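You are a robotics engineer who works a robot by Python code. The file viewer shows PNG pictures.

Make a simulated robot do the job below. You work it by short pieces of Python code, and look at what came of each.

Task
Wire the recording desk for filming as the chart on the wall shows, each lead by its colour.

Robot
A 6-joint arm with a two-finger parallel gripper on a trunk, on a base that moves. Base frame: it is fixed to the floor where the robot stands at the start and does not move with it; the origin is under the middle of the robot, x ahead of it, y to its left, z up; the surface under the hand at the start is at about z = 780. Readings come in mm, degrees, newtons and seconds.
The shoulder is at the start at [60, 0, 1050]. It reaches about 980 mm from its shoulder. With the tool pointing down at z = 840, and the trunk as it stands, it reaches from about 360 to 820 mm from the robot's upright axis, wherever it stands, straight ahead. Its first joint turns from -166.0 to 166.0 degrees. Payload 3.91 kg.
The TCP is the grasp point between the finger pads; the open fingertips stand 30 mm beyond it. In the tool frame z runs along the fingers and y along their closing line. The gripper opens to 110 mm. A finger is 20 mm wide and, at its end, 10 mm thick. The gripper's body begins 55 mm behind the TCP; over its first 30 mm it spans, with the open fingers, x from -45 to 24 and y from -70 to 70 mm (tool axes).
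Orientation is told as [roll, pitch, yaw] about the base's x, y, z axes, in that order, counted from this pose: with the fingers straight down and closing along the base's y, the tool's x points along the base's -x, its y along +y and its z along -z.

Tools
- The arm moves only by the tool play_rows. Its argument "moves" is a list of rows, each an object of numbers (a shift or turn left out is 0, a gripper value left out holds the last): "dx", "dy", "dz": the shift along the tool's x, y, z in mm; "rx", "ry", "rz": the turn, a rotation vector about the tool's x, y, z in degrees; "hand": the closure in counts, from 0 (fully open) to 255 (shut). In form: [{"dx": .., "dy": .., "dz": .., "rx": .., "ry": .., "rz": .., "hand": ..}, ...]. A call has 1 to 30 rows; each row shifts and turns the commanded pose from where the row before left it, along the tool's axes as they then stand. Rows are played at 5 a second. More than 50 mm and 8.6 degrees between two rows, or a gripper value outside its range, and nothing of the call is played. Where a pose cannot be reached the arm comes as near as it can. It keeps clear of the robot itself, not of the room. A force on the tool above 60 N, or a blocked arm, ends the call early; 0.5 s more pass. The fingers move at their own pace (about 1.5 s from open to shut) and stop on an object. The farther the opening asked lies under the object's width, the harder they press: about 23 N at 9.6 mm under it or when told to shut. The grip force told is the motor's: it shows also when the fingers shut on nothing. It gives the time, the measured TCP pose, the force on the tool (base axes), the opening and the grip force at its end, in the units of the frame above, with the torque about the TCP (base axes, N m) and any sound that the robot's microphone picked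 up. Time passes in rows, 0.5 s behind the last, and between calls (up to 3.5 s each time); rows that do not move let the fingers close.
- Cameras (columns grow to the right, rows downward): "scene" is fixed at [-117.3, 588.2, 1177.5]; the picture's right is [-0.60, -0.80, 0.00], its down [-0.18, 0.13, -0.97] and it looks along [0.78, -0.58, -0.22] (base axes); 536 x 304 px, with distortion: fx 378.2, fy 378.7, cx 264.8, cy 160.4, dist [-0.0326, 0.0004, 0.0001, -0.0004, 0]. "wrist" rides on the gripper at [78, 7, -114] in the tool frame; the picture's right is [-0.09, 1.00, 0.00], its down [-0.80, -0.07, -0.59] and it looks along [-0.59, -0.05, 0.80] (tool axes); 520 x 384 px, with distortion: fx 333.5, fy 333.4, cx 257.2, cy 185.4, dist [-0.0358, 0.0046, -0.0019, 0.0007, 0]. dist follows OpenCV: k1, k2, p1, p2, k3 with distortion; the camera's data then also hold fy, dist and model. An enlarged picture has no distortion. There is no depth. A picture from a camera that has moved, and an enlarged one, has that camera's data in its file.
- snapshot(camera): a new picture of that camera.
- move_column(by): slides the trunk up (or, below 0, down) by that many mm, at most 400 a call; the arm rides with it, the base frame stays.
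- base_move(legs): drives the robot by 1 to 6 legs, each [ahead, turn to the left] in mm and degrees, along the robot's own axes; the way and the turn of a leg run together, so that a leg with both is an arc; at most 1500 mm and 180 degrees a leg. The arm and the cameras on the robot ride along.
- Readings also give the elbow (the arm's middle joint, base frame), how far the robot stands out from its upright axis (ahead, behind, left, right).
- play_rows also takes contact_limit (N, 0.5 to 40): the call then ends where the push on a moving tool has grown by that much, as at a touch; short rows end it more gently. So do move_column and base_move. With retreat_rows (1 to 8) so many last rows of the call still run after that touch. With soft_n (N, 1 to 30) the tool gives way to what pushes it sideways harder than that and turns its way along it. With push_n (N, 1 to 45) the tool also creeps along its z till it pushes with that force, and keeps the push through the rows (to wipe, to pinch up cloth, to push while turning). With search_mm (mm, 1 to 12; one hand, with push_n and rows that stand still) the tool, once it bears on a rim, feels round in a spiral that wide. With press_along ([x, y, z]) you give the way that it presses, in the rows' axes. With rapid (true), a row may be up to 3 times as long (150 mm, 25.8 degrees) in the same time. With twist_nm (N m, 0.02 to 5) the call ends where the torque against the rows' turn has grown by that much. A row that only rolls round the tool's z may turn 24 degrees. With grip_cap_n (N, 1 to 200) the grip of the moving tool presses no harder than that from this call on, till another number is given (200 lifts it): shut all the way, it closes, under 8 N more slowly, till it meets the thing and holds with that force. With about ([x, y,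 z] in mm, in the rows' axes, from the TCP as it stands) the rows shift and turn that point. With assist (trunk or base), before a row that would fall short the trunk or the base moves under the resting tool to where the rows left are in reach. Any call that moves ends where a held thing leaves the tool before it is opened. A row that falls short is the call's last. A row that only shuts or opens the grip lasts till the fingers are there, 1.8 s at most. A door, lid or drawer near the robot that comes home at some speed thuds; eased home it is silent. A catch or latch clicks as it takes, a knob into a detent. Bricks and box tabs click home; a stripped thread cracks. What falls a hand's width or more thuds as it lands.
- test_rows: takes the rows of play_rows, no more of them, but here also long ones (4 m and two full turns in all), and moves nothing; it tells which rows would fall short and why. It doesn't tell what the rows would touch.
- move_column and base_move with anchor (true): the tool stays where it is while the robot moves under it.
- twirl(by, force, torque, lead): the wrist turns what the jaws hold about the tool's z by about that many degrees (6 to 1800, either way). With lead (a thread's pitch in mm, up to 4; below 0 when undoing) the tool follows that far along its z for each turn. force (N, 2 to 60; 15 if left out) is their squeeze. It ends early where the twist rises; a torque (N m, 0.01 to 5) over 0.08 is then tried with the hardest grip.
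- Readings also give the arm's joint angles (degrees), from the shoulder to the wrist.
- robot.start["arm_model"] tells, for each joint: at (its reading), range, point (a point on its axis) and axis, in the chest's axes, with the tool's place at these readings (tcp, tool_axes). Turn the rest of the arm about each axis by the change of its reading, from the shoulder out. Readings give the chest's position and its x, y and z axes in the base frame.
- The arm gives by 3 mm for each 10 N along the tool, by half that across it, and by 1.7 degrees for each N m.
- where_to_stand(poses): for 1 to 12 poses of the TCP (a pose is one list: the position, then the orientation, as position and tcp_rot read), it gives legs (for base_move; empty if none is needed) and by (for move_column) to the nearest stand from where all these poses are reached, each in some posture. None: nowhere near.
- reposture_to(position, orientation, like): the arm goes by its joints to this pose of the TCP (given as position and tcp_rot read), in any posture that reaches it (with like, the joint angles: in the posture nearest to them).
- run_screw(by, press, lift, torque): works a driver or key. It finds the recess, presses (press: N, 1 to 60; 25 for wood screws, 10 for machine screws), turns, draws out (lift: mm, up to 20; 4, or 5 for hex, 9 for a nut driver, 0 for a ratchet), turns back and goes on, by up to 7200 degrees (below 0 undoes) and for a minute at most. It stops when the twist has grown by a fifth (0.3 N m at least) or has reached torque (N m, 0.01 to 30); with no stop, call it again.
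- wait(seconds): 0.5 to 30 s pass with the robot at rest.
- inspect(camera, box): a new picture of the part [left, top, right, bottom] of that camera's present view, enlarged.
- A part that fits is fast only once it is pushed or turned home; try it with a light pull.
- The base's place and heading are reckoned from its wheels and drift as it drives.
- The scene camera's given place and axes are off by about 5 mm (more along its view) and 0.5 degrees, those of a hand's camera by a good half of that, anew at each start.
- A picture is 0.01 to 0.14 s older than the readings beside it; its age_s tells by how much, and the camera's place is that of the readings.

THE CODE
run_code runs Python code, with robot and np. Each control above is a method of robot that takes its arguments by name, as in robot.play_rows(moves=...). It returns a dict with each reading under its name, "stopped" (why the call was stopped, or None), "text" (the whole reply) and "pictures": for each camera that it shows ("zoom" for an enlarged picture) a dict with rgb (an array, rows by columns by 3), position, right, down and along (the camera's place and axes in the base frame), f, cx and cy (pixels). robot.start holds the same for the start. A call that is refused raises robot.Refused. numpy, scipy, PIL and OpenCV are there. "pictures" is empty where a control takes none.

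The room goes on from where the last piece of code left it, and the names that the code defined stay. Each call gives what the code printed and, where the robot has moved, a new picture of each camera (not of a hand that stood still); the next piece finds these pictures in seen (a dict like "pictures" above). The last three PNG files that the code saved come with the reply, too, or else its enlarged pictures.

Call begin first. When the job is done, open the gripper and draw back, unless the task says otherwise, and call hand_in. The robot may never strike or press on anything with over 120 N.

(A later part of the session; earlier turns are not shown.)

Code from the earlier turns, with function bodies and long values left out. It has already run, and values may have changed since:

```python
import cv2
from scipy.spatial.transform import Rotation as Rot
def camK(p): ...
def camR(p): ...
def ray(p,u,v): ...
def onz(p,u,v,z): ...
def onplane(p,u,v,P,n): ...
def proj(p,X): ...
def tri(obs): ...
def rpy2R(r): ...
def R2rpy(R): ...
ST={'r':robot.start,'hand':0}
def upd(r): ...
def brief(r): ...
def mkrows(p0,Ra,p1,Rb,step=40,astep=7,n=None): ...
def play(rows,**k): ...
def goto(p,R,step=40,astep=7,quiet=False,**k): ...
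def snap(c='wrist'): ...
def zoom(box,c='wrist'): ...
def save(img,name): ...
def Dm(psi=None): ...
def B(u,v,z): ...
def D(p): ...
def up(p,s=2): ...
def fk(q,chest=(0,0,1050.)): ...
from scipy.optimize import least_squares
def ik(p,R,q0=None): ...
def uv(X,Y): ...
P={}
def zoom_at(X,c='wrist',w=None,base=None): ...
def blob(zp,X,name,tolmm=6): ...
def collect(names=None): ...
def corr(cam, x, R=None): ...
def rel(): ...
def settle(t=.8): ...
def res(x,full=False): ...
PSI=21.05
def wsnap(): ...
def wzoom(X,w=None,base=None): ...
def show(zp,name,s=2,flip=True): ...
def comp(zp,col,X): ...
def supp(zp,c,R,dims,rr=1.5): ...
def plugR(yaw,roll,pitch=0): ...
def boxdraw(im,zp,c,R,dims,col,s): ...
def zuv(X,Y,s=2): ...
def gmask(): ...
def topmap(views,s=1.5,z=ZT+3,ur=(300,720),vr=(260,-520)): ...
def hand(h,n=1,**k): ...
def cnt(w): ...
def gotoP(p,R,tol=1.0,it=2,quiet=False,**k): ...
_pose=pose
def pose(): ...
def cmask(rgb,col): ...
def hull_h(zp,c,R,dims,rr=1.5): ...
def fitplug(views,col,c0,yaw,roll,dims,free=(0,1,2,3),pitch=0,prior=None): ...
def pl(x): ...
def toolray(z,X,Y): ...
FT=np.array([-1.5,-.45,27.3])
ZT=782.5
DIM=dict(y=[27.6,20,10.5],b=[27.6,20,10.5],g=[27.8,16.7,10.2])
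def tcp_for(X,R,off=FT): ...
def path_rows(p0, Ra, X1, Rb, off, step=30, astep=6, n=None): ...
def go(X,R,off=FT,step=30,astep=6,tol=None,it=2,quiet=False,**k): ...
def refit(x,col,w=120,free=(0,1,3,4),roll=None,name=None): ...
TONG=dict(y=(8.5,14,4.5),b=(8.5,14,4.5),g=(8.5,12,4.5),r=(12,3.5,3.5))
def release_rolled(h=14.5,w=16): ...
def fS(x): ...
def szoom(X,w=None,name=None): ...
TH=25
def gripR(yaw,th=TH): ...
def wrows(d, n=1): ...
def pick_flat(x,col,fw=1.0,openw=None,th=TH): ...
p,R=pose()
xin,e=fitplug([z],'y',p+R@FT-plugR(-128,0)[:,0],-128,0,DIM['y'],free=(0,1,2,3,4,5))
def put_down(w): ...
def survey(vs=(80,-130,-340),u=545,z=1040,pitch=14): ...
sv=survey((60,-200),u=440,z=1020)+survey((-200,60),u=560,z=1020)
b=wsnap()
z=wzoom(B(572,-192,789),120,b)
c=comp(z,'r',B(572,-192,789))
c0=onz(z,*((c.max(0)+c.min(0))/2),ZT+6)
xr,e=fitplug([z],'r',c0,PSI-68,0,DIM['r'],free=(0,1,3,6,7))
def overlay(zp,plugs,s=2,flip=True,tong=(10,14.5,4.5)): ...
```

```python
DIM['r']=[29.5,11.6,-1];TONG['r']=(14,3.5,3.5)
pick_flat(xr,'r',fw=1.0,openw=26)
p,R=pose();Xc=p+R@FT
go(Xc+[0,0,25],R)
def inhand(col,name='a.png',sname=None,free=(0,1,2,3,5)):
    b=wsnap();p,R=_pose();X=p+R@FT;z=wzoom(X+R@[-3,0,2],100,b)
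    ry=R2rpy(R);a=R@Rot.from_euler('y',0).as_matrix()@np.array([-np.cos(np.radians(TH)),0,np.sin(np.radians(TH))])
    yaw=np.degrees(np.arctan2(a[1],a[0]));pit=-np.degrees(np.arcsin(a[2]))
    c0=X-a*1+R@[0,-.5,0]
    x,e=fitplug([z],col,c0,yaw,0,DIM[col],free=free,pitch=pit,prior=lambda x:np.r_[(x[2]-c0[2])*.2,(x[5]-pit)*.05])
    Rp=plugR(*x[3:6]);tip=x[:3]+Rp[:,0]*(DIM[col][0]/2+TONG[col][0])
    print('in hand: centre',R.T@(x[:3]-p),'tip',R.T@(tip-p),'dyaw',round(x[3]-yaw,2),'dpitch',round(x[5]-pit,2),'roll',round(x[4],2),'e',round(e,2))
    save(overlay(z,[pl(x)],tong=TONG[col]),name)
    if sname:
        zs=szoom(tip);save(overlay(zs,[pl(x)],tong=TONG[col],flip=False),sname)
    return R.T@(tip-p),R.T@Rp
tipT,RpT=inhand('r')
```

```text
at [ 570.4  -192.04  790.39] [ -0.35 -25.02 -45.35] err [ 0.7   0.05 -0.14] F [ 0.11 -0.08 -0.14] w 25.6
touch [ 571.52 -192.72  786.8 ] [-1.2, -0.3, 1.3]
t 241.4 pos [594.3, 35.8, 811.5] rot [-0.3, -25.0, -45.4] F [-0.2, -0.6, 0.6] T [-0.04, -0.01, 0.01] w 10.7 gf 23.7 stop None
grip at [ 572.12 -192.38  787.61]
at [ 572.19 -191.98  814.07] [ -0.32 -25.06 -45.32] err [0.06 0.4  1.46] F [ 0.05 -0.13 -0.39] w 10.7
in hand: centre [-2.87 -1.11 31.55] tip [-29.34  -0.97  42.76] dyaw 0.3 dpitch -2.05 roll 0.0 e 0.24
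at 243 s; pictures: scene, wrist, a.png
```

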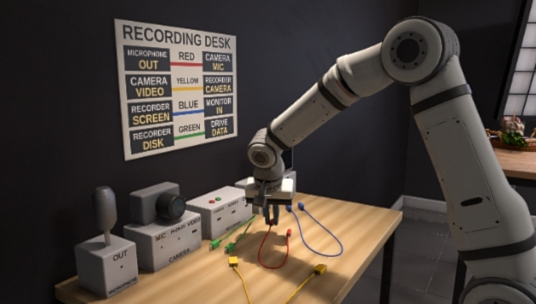

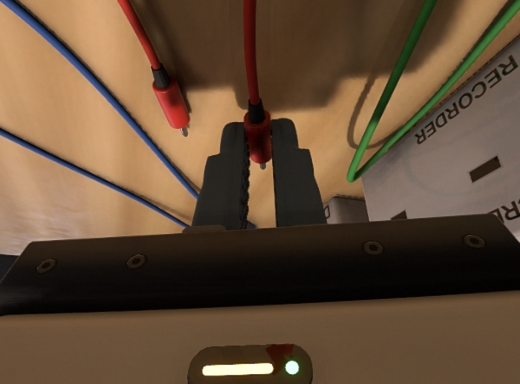

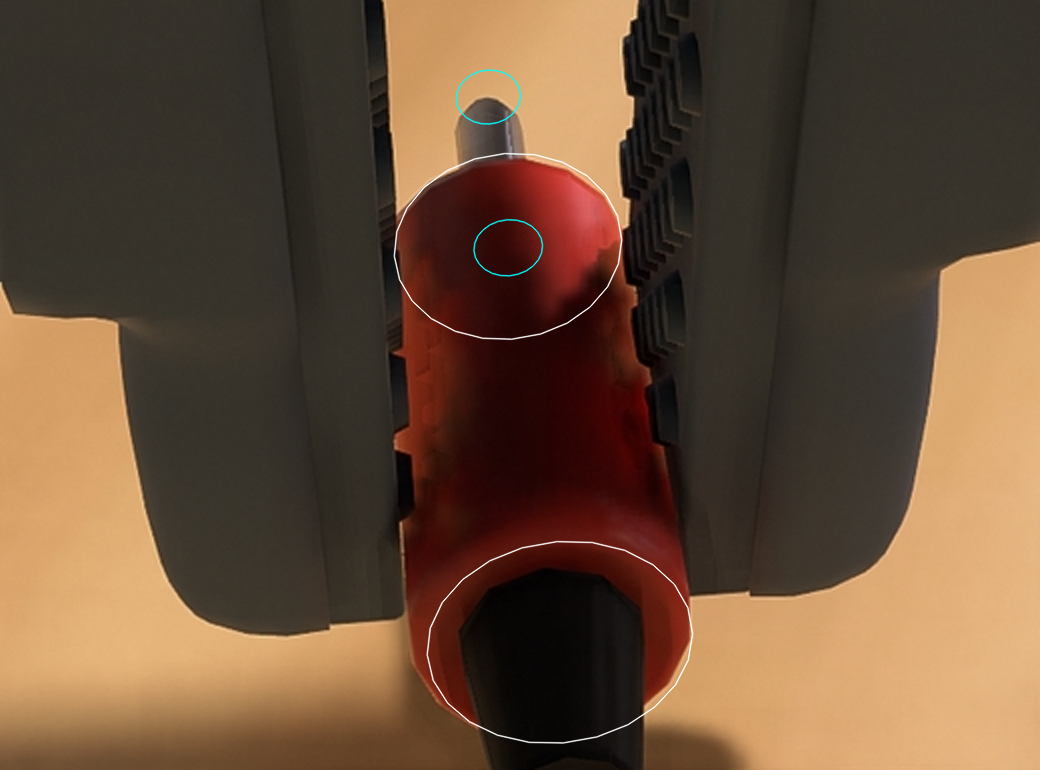

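```python
go(B(560,-150,940),gripR(PSI-50),step=20,astep=4)
go(B(570,20,960),gripR(PSI-10),step=20,astep=4)
szoom(B(540,-60,850),260,'b.png')
go(B(590,185,890),gripR(PSI),step=15,astep=4)
go(B(625,190,833),gripR(PSI),step=15,astep=4)
szoom(B(560,0,810),300,'c.png')
```

```text
at [ 556.89 -151.85  939.29] [  0.19 -25.12 -29.06] err [-3.11 -1.85 -0.71] F [-0.22 -0.09 -0.27] w 10.7
at [570.97  21.28 959.74] [  0.07 -25.12  10.91] err [ 0.97  1.28 -0.26] F [-0.17 -0.02 -0.14] w 10.7
at [590.9  184.18 887.05] [ -0.12 -25.08  21.22] err [ 0.9  -0.82 -2.95] F [-0.1   0.44 -0.14] w 10.7
at [623.06 191.41 833.89] [ -0.15 -25.12  21.24] err [-1.94  1.41  0.89] F [-0.14  0.08  0.04] w 10.7
at 254 s; pictures: scene, wrist, b.png, c.png
```

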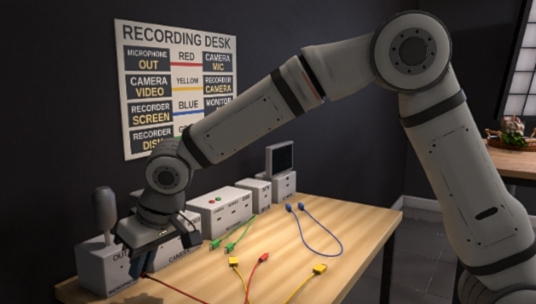

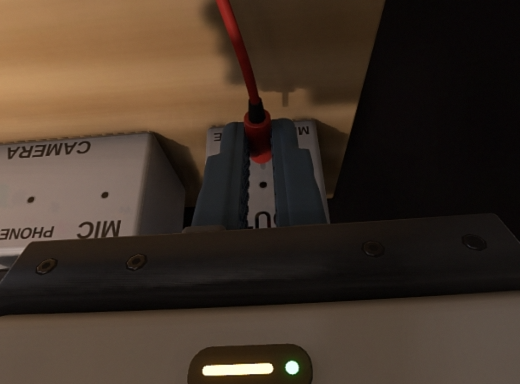

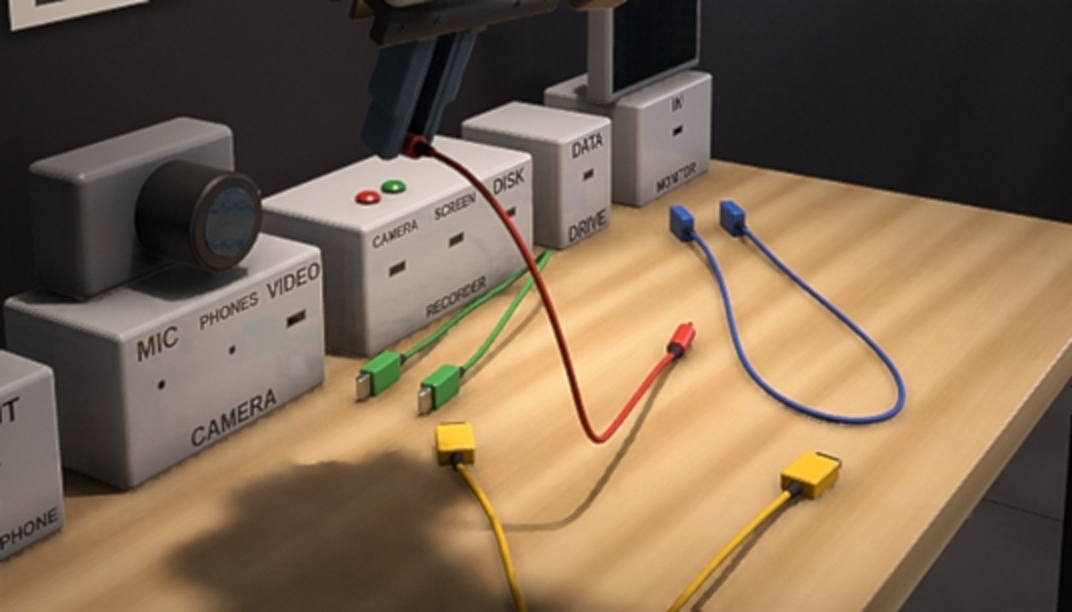

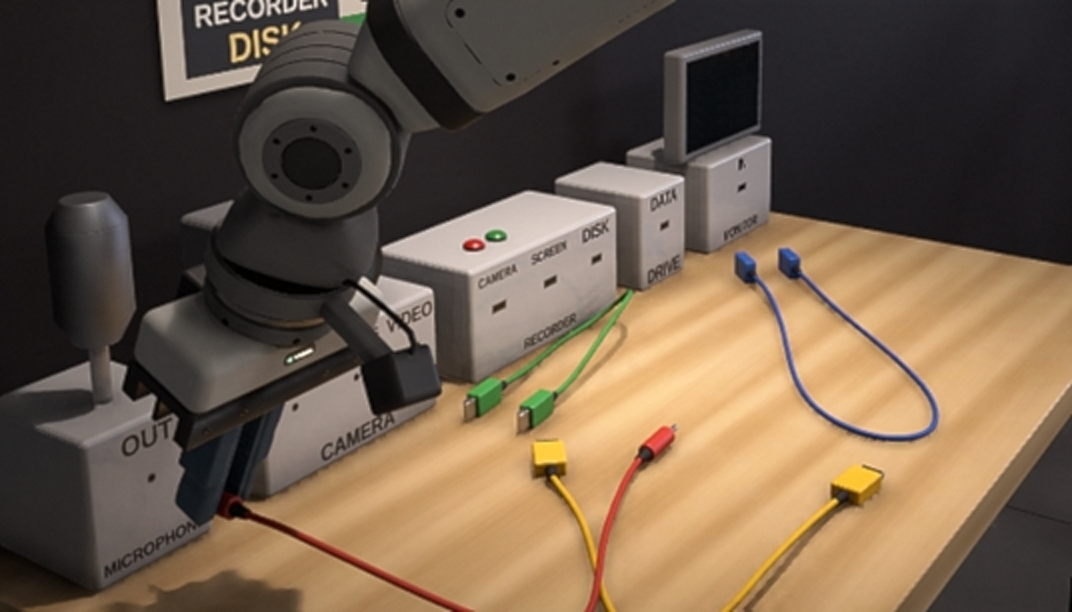

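```python
def look(port,col,tipT,RpT,names=('a.png','b.png'),ov=False):
    b=wsnap();p,R=_pose();tip=p+R@tipT
    zw=wzoom((tip+P[port])/2,87,b);zs=szoom((tip+P[port])/2)
    def mark(z,flip,s):
        im=cv2.resize(z['rgb'],None,fx=s,fy=s,interpolation=cv2.INTER_CUBIC)
        for X,c in ((tip,(0,255,255)),(P[port],(255,0,255))):
            q=(proj(z,X)[0]+.5)*s-.5;cv2.drawMarker(im,(int(round(q[0])),int(round(q[1]))),c,cv2.MARKER_CROSS,9,1)
        return im[::-1,::-1] if flip else im
    save(mark(zw,True,2),names[0])
    im=mark(zs,False,4);save(im[240:976,572:1572],names[1])
    print('tip-port',D(tip-P[port]))
    return zw,zs,p,R
zw,zs,p,R=look('OUT','r',tipT,RpT)
```

```text
tip-port [-18.18   0.61   1.01]
at 258 s; pictures: a.png, b.png
```

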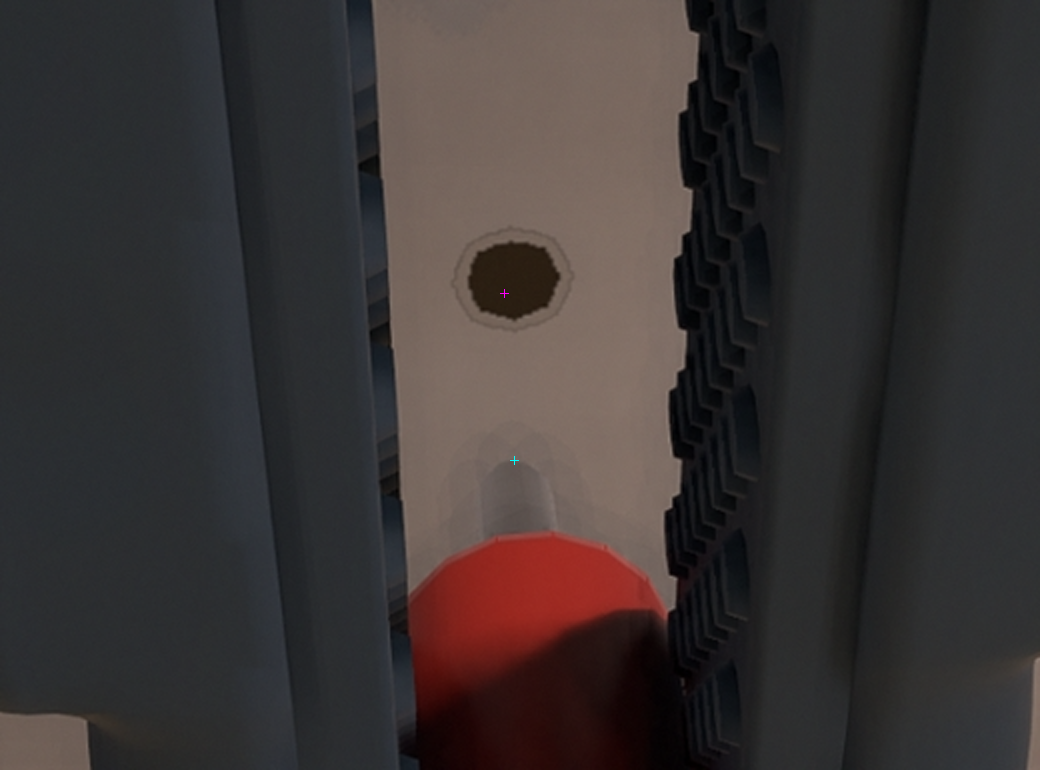

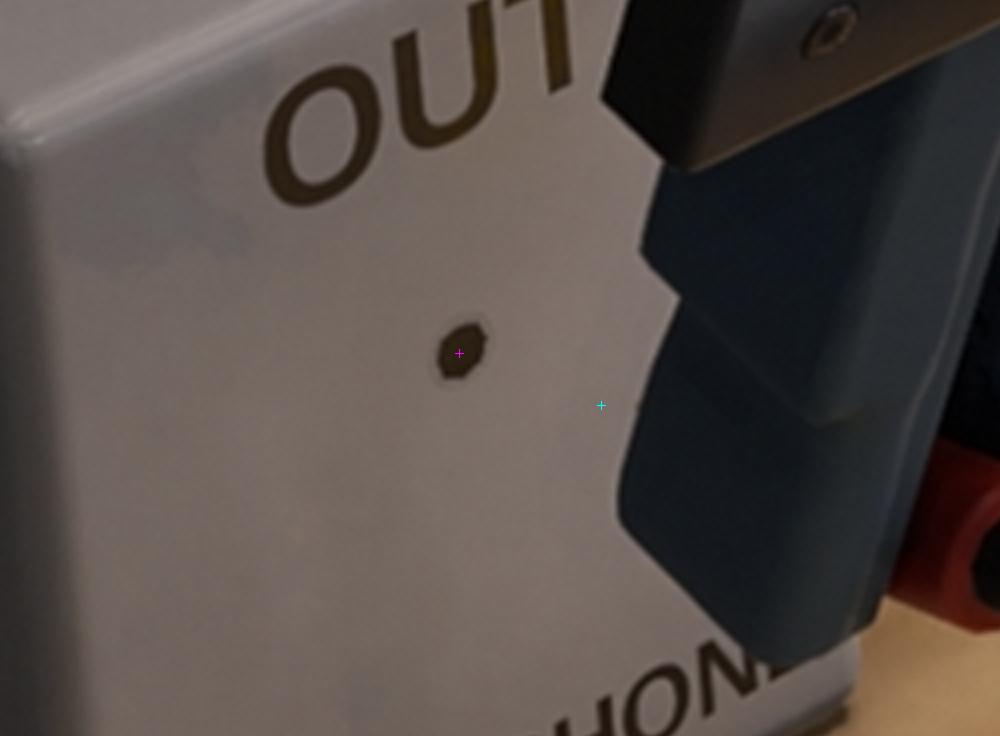

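```python
FW=np.array([-np.cos(np.radians(TH)),0,np.sin(np.radians(TH))]);UP=np.array([-np.sin(np.radians(TH)),0,-np.cos(np.radians(TH))])
def tip_from_px(z,p,R,X,Y,h):
    o,r=ray(z,*zuv(X,Y));o=R.T@(o-p);r=R.T@r
    t=((FT+h*UP-o)@UP)/(r@UP);T=o+t*r
    print('tip',T,'forward of fingertip',round((T-FT)@FW,2));return T
tipT=tip_from_px(zw,p,R,516,474,0.7)
def port_seen(port,tipT,name=None,tol=4):
    b=wsnap();p,R=_pose();tip=p+R@tipT
    z=wzoom(P[port],87,b);bl=blob2(z,P[port],port,tol)
    if name:
        im=cv2.resize(z['rgb'],None,fx=2,fy=2,interpolation=cv2.INTER_CUBIC)
        qs=[(proj(z,tip)[0],(0,255,255))]+([(bl,(255,0,255))] if bl is not None else [])
        for q,c in qs:
            q=(np.array(q[:2])+.5)*2-.5;cv2.drawMarker(im,(int(round(q[0])),int(round(q[1]))),c,cv2.MARKER_CROSS,9,1)
        save(im[::-1,::-1],name)
    if bl is None: return None
    Q=onplane(z,bl[0],bl[1],P[port],B(1,0,0));return D(Q-tip)
def blob2(z,X,name,tol):
    u,v=proj(z,X)[0];s=z['f']/np.dot(X-z['position'],z['along'])
    g=cv2.GaussianBlur(z['rgb'].astype(np.float32).max(2),(0,0),1)
    v0=int(v+4*s);bg=np.median(g[v0:v0+int(2*s),int(u-2*s):int(u+2*s)])
    n,lab,st,ce=cv2.connectedComponentsWithStats((g<.68*bg).astype(np.uint8))
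    d=(X-z['position']);d/=np.linalg.norm(d);cs=abs(d@B(1,0,0))/abs(d@z['along'])
    lo,hi=(12,20) if name in('OUT','MIC','PHONES') else (66,97)
    for i in range(1,n):
        if np.hypot(*(ce[i]-[u,v]))/s<tol and lo<st[i,4]/s**2/cs<hi: return ce[i]
    return None
def dmove(du,dv,dz,n=1,**k):
    return play(wrows(B(du,dv,dz),n),**k)
def servo(port,tipT,stand=7,n=6,tol=.3):
    for i in range(n):
        settle(.5);e=port_seen(port,tipT,'a.png');print('port-tip',e)
        if e is None: return None
        if np.hypot(e[1],e[2])<tol and abs(e[0]-stand)<1.5: return e
        dmove(e[0]-stand if abs(e[0]-stand)>1 else 0,e[1],e[2],max(1,int(np.linalg.norm(e-[stand,0,0])/5)))
    settle(.5);e=port_seen(port,tipT,'a.png');print('port-tip',e);return e
e=servo('OUT',tipT,stand=8);print(R2rpy(pose()[1]))
```

```text
tip [-25.09  -0.8   37.53] forward of fingertip 25.7
port-tip [24.25 -1.24 -3.2 ]
port-tip [ 6.67 -0.05  0.96]
port-tip [10.34  0.53 -1.67]
port-tip [6.39 0.16 0.87]
port-tip [ 6.2  -0.15  1.09]
port-tip [10.55 -0.02 -1.41]
port-tip [ 9.01  0.59 -0.77]
[ -0.09 -25.11  21.21]
at 272 s; pictures: scene, wrist, a.png
```

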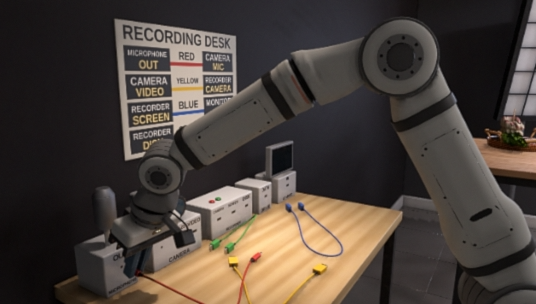

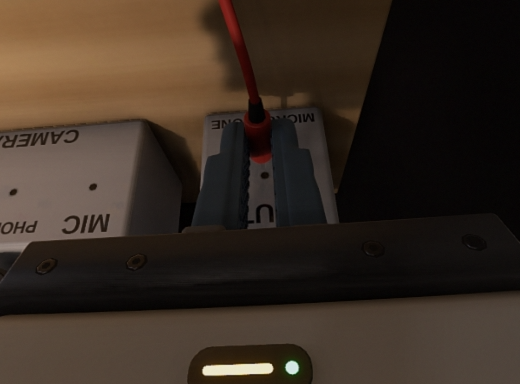

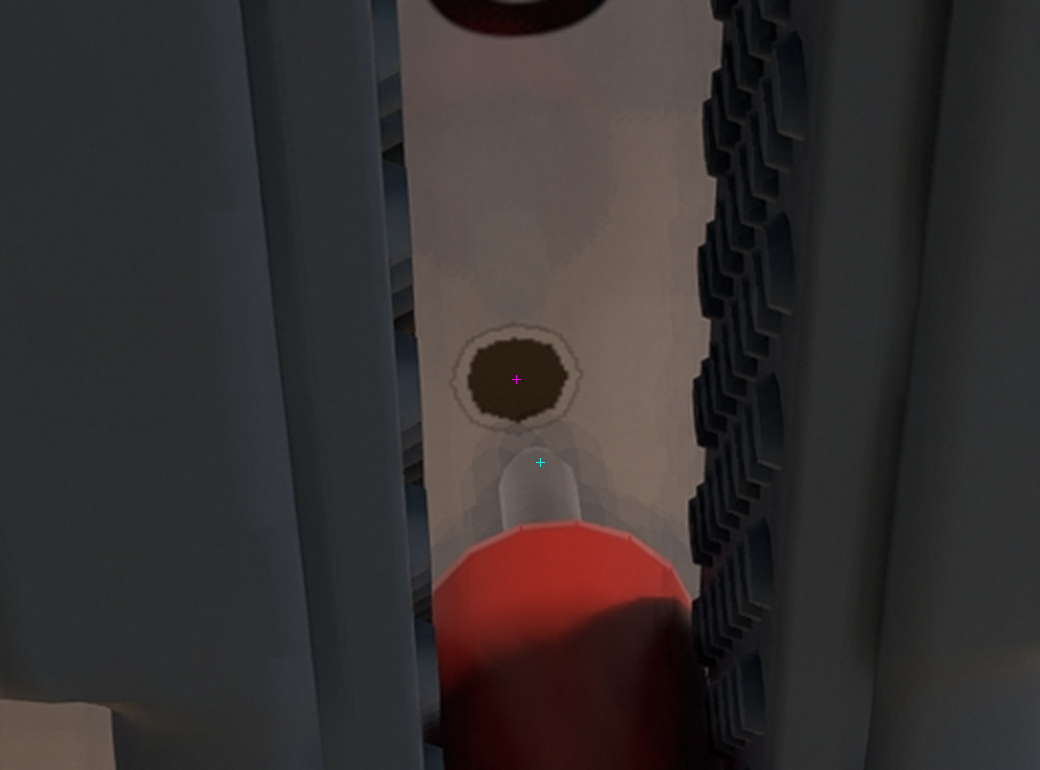

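```python
USED=set()
def locate(port,tipT,name=None,verbose=False):
    b=wsnap();p,R=_pose();tip=p+R@tipT;ob=[]
    for k in P:
        if k in USED: continue
        u,v=proj(b,P[k])[0]
        if not(20<u<500 and 15<v<218): continue
        z=wzoom(P[k],87,b)
        try: bl=blob2(z,P[k],k,4)
        except Exception: bl=None
        if bl is not None: ob.append((k,z,bl))
        if k==port: zt,blt=z,bl
    def f(x):
        o=[]
        for k,z,bl in ob:
            c=corr(z,x);sg=.03 if k==port else .12
            o+=list((proj(c,P[k])[0]-bl)*np.dot(P[k]-c['position'],c['along'])/c['f']/sg)
        return np.r_[o,x[:3]/1.2,x[3:]/.12]
    s=least_squares(f,np.zeros(6));c=corr(b,s.x)
    Tm=camR(c)@np.linalg.inv(camR(b));tip2=c['position']+Tm@(tip-b['position'])
    e=D(P[port]-tip2)
    if verbose: print([o[0] for o in ob],s.x,s.fun[:-6])
    if name:
        im=cv2.resize(zt['rgb'],None,fx=2,fy=2,interpolation=cv2.INTER_CUBIC)
        for q,cc in [(proj(zt,tip)[0],(0,255,255)),(proj(corr(zt,s.x),P[port])[0],(255,0,255))]:
            q=(np.array(q[:2])+.5)*2-.5;cv2.drawMarker(im,(int(round(q[0])),int(round(q[1]))),cc,cv2.MARKER_CROSS,9,1)
        save(im[::-1,::-1],name)
    return e,[o[0] for o in ob]
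def servo(port,tipT,stand=8,n=5,tol=.3,gain=.8):
    for i in range(n+1):
        settle(.5);e,ks=locate(port,tipT,'a.png');print('port-tip',e,ks)
        if (np.hypot(e[1],e[2])<tol and abs(e[0]-stand)<2) or i==n: return e
        g=1 if np.hypot(e[1],e[2])>2.5 else gain
        dmove(e[0]-stand if abs(e[0]-stand)>2 else 0,e[1]*g,e[2]*g,max(1,int(np.linalg.norm(e-[stand,0,0])/5)))
print(locate('OUT',tipT,verbose=True))
e=servo('OUT',tipT)
```

```text
['OUT', 'MIC'] [ 0.25  0.2   1.59 -0.01  0.04 -0.08] [-0.06 -0.09  0.28  0.37]
(array([7.47, 0.66, 0.05]), ['OUT', 'MIC'])
port-tip [7.46 0.67 0.1 ] ['OUT', 'MIC']
port-tip [ 6.9  -0.75  0.5 ] ['OUT', 'MIC']
port-tip [ 7.74 -0.15 -0.31] ['OUT', 'MIC']
port-tip [6.98 0.64 0.08] ['OUT', 'MIC']
port-tip [ 7.53 -0.2   0.4 ] ['OUT', 'MIC']
port-tip [ 7.37 -0.22 -0.32] ['OUT', 'MIC']
at 277 s; pictures: scene, wrist, a.png
```

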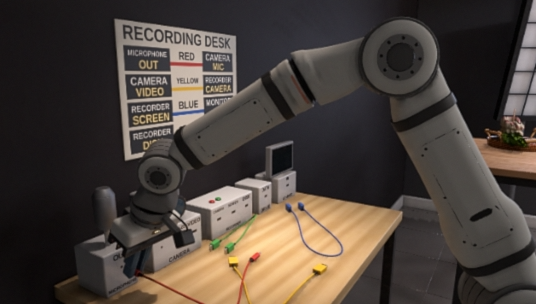

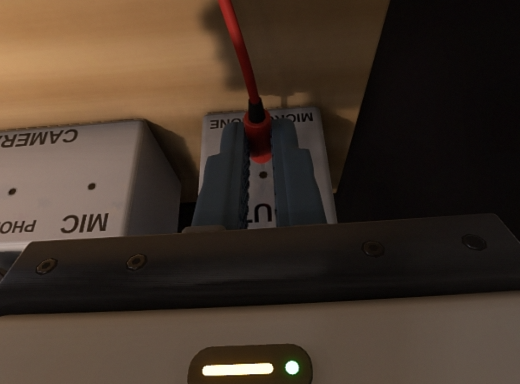

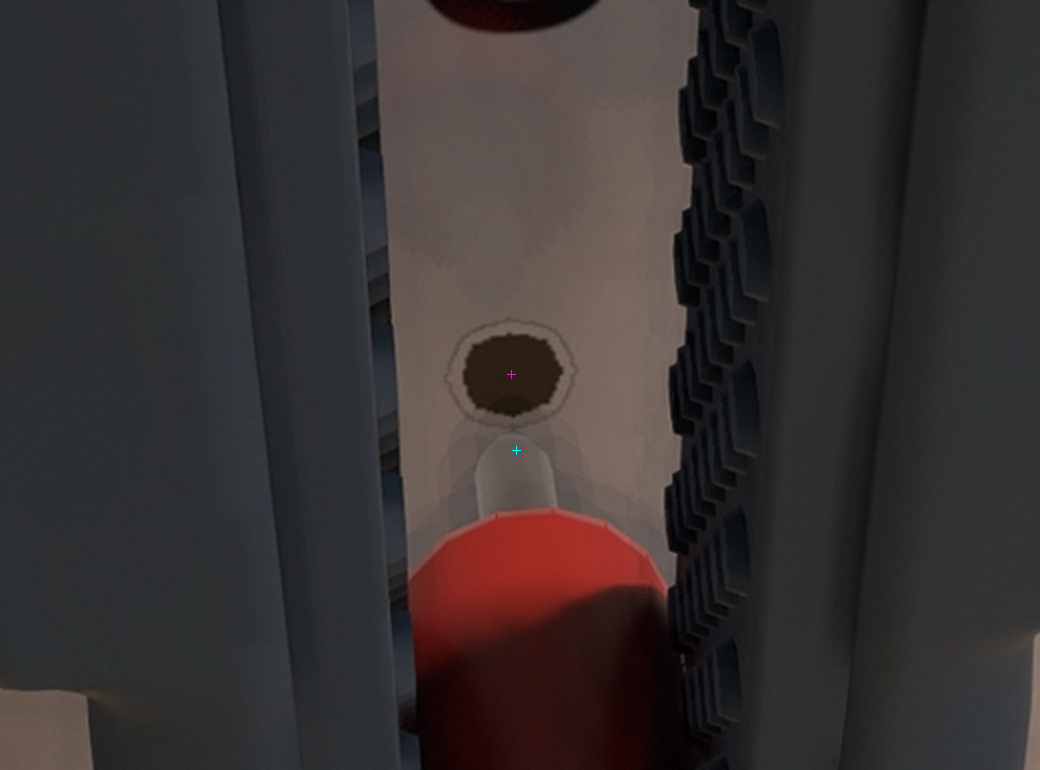

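```python
def stat(port,tipT):
    r=settle(.6);p,R=pose();print('   tip-port',D(p+R@tipT-P[port]),'F',D(r['mean force']),'T',r['ft_torque'],'w',r['width'])
def tell(r):
    print('  stop:',r['stopped'],'F',D(r['wrist_force']))
    known=('time_s','position','tcp_rot','wrist_force','mean force','ft_torque','width','grip_force','joint','elbow','trunk','robot x','stands','chest')
    for l in r['text'].split('\n'):
        if not l.startswith(known): print('   !',l)
def peek(port,name='a.png',sname='b.png'):
    b=wsnap();show(wzoom(P[port]-B(8,0,0),87,b),name)
    if sname: szoom(P[port]-B(12,0,0),name=sname)
r=dmove(11,0,0,14,contact_limit=4);tell(r);stat('OUT',tipT);peek('OUT')
```

```text
stop: None F [-2.06 -0.06 -1.3 ]
   tip-port [ 3.91 -0.54  1.12] F [-1.98  0.44 -2.04] T [-0.02, 0.11, 0.03] w 10.7
at 281 s; pictures: scene, wrist, a.png, b.png
```

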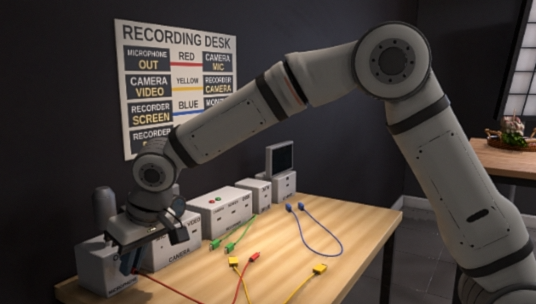

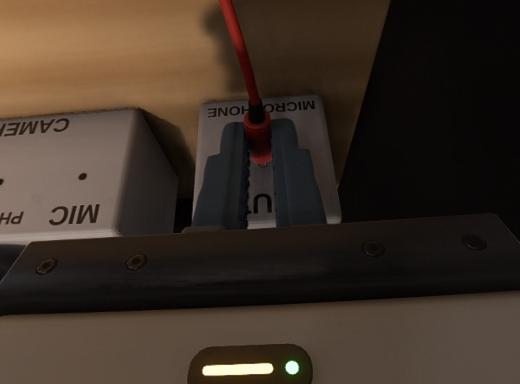

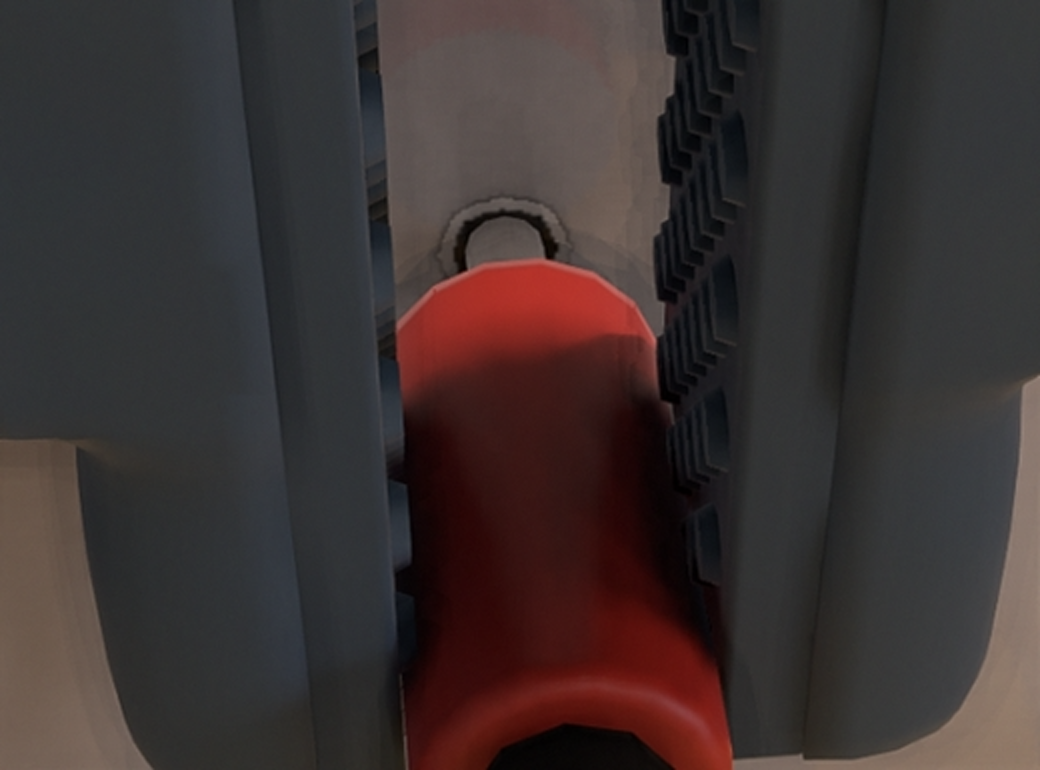

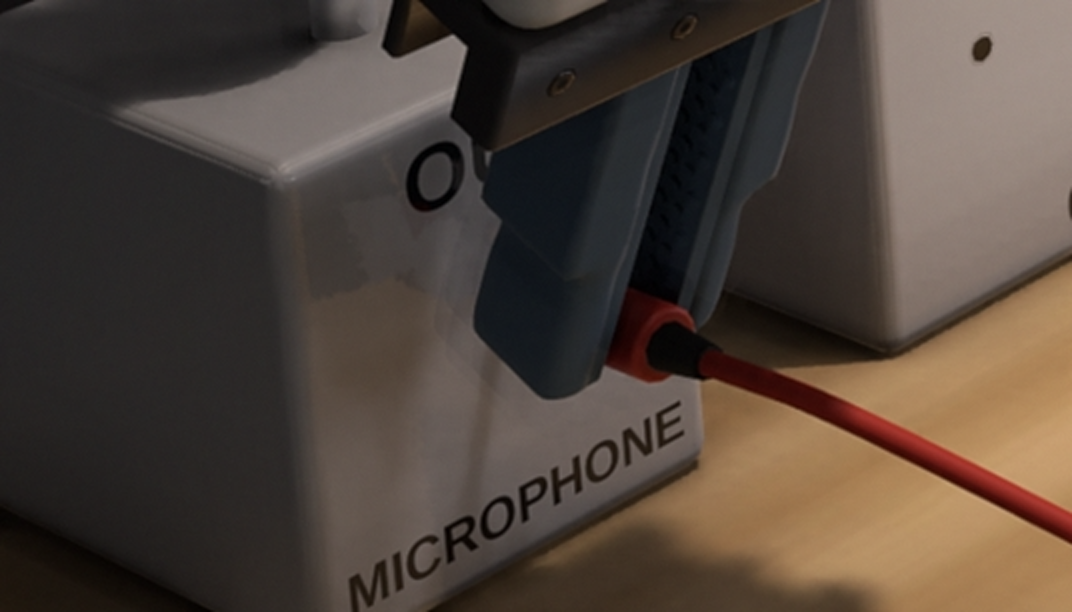

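```python
r=dmove(5,0,-.5,7,contact_limit=8);tell(r);stat('OUT',tipT)
if not r['stopped']:
    r=dmove(7,0,0,14,contact_limit=8);tell(r);stat('OUT',tipT)
peek('OUT')
```

```text
stop: None F [-3.49 -0.16  0.  ]
   tip-port [ 8.03 -0.36  1.27] F [-3.42 -0.55 -0.22] T [-0.03, 0.09, -0.02] w 10.7
  stop: stopped in row 12: the force on the tool changed by as much as was asked; the commanded pose now lies on the row's line, as far along as the tool got F [-0.29 -0.21  0.1 ]
   ! stopped in row 12: the force on the tool changed by as much as was asked; the commanded pose now lies on the row's line, as far along as the tool got
   tip-port [11.41 -0.67  1.36] F [-0.61 -0.01 -0.77] T [-0.07, 0.05, 0.01] w 10.7
at 287 s; pictures: scene, wrist, a.png, b.png
```

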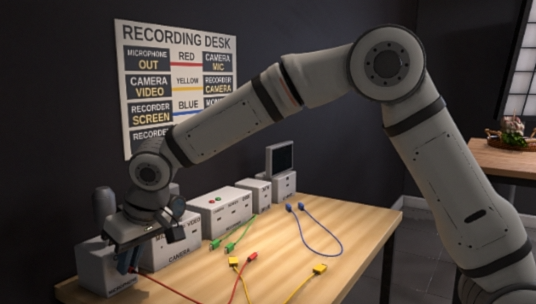

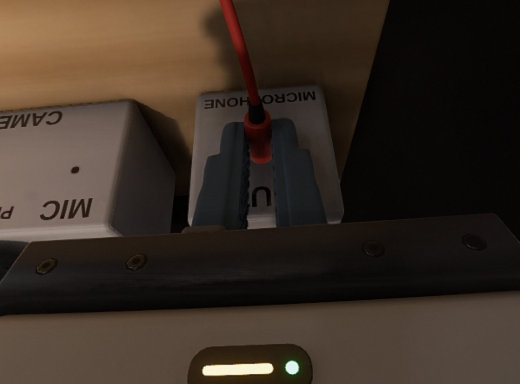

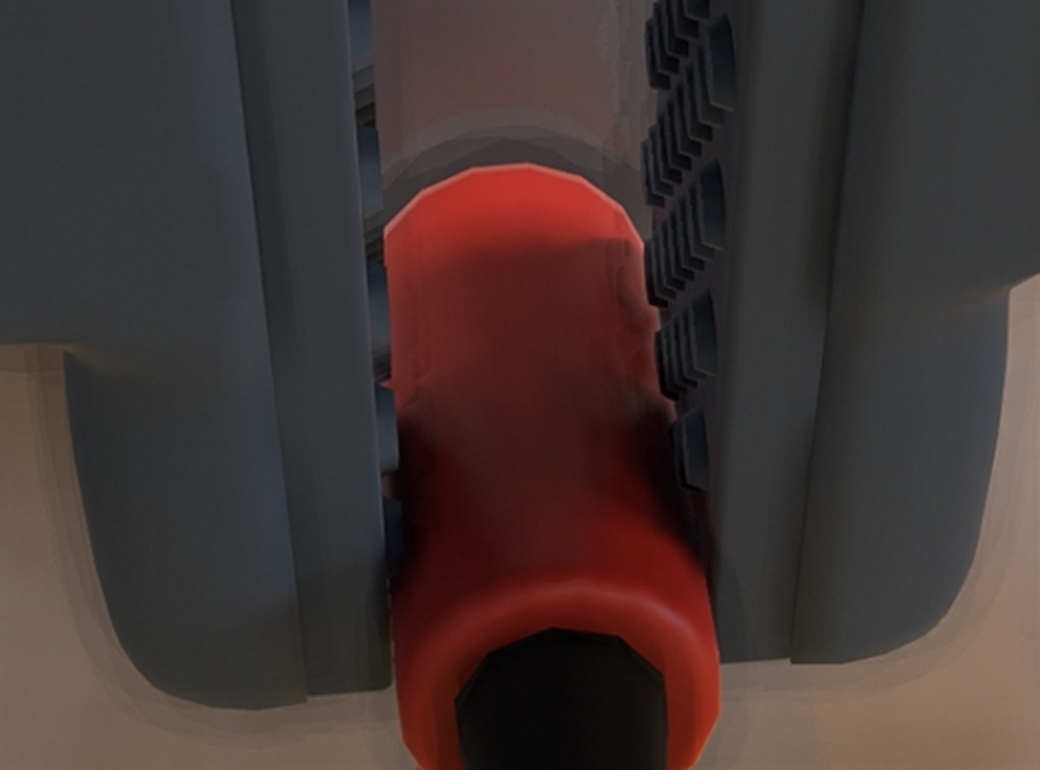

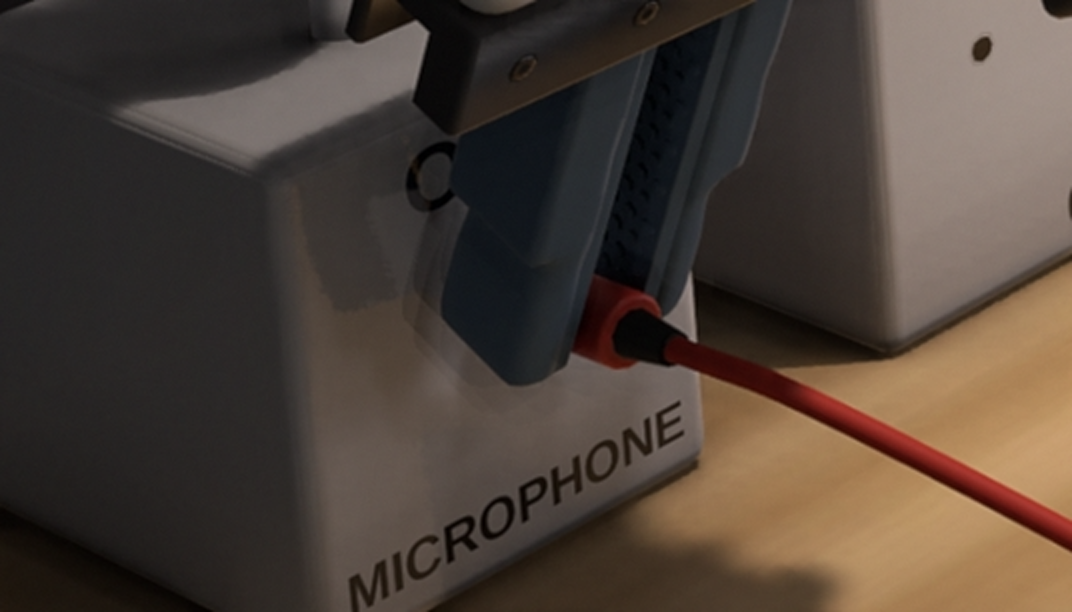

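```python
for i in range(4):
    r=dmove(.8,0,0,2,contact_limit=14);tell(r);stat('OUT',tipT)
    if r['stopped'] or D(ST['r']['mean force'])[0]<-12: break
peek('OUT')
```

```text
stop: None F [-5.12  0.9  -1.3 ]
   tip-port [11.83 -0.09  1.47] F [-4.04  0.05 -0.47] T [-0.03, 0.13, 0.02] w 10.7
  stop: None F [-4.32 -0.37 -0.2 ]
   tip-port [11.82 -0.08  1.46] F [-4.42  0.61 -0.62] T [-0.06, 0.13, 0.03] w 10.7
  stop: None F [-6.88 -0.89 -1.  ]
   tip-port [11.67 -0.17  0.78] F [-6.44 -0.56 -0.64] T [-0.07, 0.15, -0.05] w 10.7
  stop: None F [-7.63 -0.06  1.4 ]
   tip-port [12.06 -0.61  0.41] F [-7.71 -0.56  1.28] T [-0.04, 0.14, 0.0] w 10.7
at 292 s; pictures: scene, wrist, a.png, b.png
```

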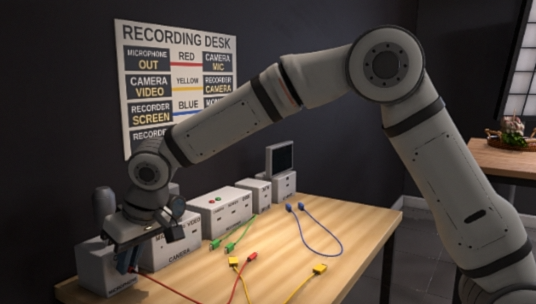

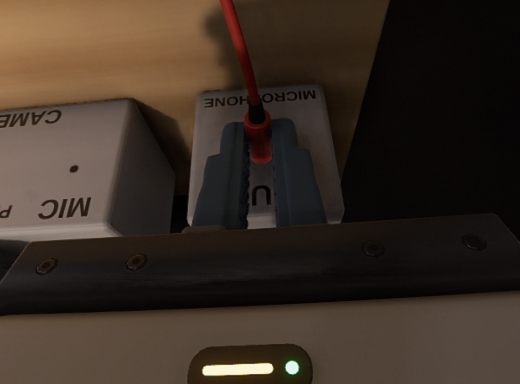

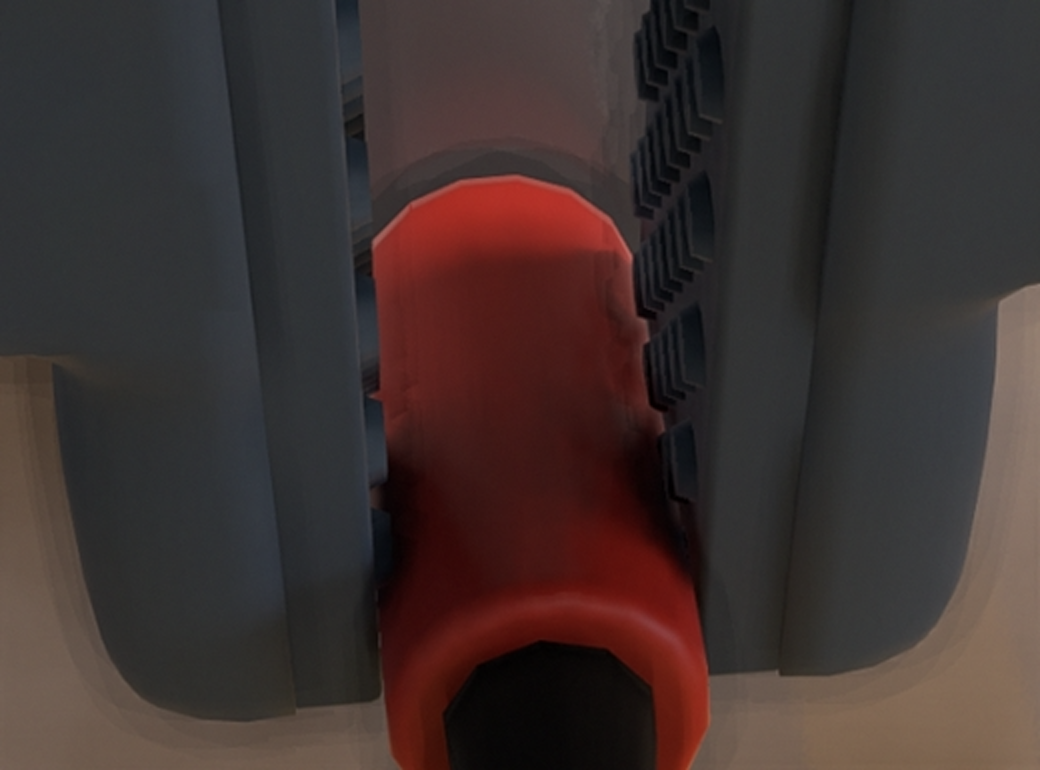

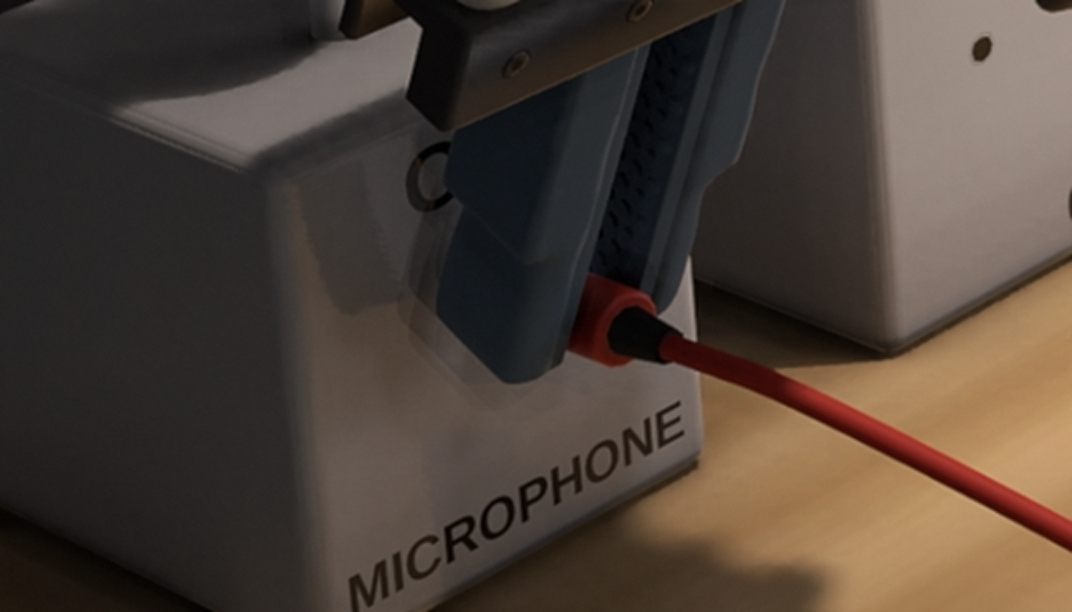

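```python
def shift_px(a,b,c,r=25):
    ga=cv2.cvtColor(a['rgb'],cv2.COLOR_RGB2GRAY).astype(np.float32);gb=cv2.cvtColor(b['rgb'],cv2.COLOR_RGB2GRAY).astype(np.float32)
    u,v=int(c[0]),int(c[1]);m=14
    t=a['rgb'][v-r:v+r,u-r:u+r].astype(np.float32);s_=b['rgb'][v-r-m:v+r+m,u-r-m:u+r+m].astype(np.float32)
    t=cv2.resize(t,None,fx=4,fy=4,interpolation=cv2.INTER_CUBIC);s_=cv2.resize(s_,None,fx=4,fy=4,interpolation=cv2.INTER_CUBIC)
    M=cv2.matchTemplate(s_,t,cv2.TM_CCOEFF_NORMED);_,mx,_,l=cv2.minMaxLoc(M)
    return np.array(l)/4-m
def seat(port,tipT,col,fmax=14,step=.8,n=8):
    Xr=P[port]-B(DIM[col][0]+3,0,0);Xd=P[port]+[0,0,-40]
    z0=szoom(P[port]-B(12,0,10));c=proj(z0,Xr)[0];du=proj(z0,Xr+B(1,0,0))[0]-c;cd=proj(z0,Xd)[0];cd[1]=min(cd[1],262)
    for i in range(n):
        r=dmove(step,0,0,2,contact_limit=fmax+4)
        if r['stopped'] or 'click' in r['text'] or 'sound' in r['text']: tell(r)
        r=settle(.6);F=D(r['mean force']);z1=szoom(P[port]-B(12,0,10))
        print('F',F,'plug advance',round(shift_px(z0,z1,c,16)@du/(du@du),2),'device',round(shift_px(z0,z1,cd,22)@du/(du@du),2))
        if F[0]<-fmax: break
    show(z1,'b.png',flip=False);stat(port,tipT)
seat('OUT',tipT,'r')
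```

```text
F [-7.77 -2.39  0.93] plug advance 0.65 device 0.0
F [-8.31 -0.49  1.17] plug advance 1.38 device 0.0
F [-8.13 -1.9  -0.09] plug advance 1.76 device 0.0
F [-12.67  -1.55   1.76] plug advance 1.8 device 0.0
F [-12.72  -1.22  -0.61] plug advance 1.84 device 0.0
F [-16.77  -0.82   1.78] plug advance 1.89 device 0.0
   tip-port [14.48 -0.29  0.78] F [-16.26  -0.62   1.55] T [-0.14, 0.29, -0.01] w 10.7
at 301 s; pictures: scene, wrist, b.png
```

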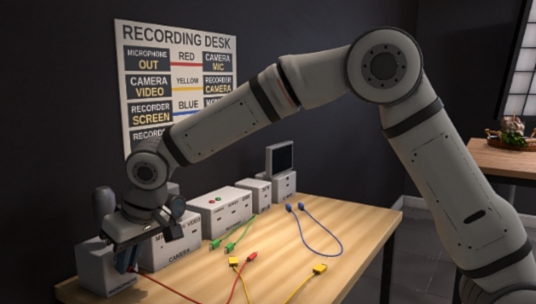

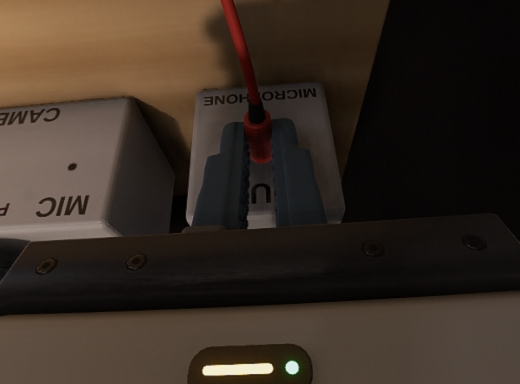

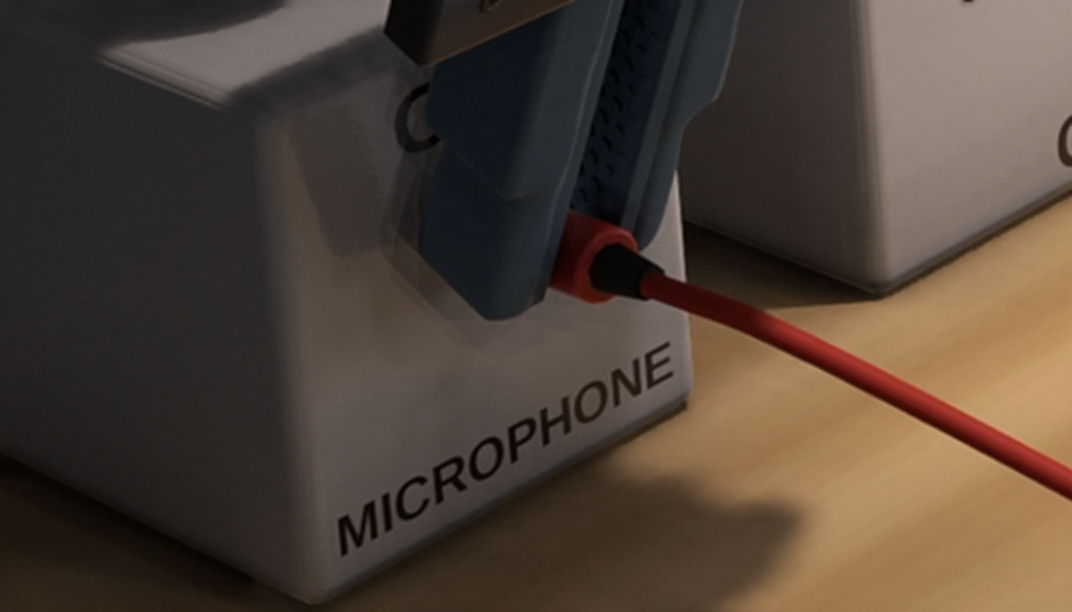

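```python
def pulltest(port,col,fp=2.):
    Xr=P[port]-B(DIM[col][0]+3,0,0);z0=szoom(P[port]-B(12,0,10));c=proj(z0,Xr)[0];du=proj(z0,Xr+B(1,0,0))[0]-c
    F=D(settle(.6)['mean force'])
    for i in range(8):
        d=max(.35,(-F[0])*.17)
        dmove(-d,0,0,2);F=D(settle(.6)['mean force']);z1=szoom(P[port]-B(12,0,10));a=shift_px(z0,z1,c,16)@du/(du@du)
        print('pull F',F,'plug moved',round(a,2))
        if F[0]>fp or a<-.6: break
pulltest('OUT','r')
seat('OUT',tipT,'r',fmax=12,step=1.)
def letgo(col):
    F=D(settle(.6)['mean force'])
    dmove(min(0,(F[0]+3)*.18),F[1]*.12,F[2]*.2,2);F=D(settle(.6)['mean force']);print('before opening',F)
    hand(cnt(DIM[col][1]+12),2)
    dmove(-8,0,18,2);dmove(-25,0,45,2);settle(.5)
letgo('r');USED.add('OUT')
szoom(P['OUT']-B(12,0,10),name='b.png')
```

```text
pull F [-8.98 -2.23 -0.5 ] plug moved -0.08
pull F [-3.42 -1.66 -0.39] plug moved -0.21
pull F [-0.57 -0.33  1.82] plug moved -0.29
pull F [-0.41 -0.17  2.72] plug moved -0.29
pull F [2.22 1.54 1.1 ] plug moved -0.39
F [-0.2   0.46  0.78] plug advance 0.04 device 0.0
F [-4.01  0.83  0.56] plug advance 0.12 device 0.0
F [-5.72 -0.64  1.35] plug advance 0.12 device 0.0
F [-10.87   2.34   1.08] plug advance 0.15 device 0.0
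F [-13.25   0.88   1.24] plug advance 0.15 device 0.0
   tip-port [13.7  -0.21  0.4 ] F [-12.98   1.     1.02] T [-0.07, 0.24, 0.0] w 10.7
before opening [-7.87  1.84  2.47]
at 319 s; pictures: scene, wrist, b.png
```

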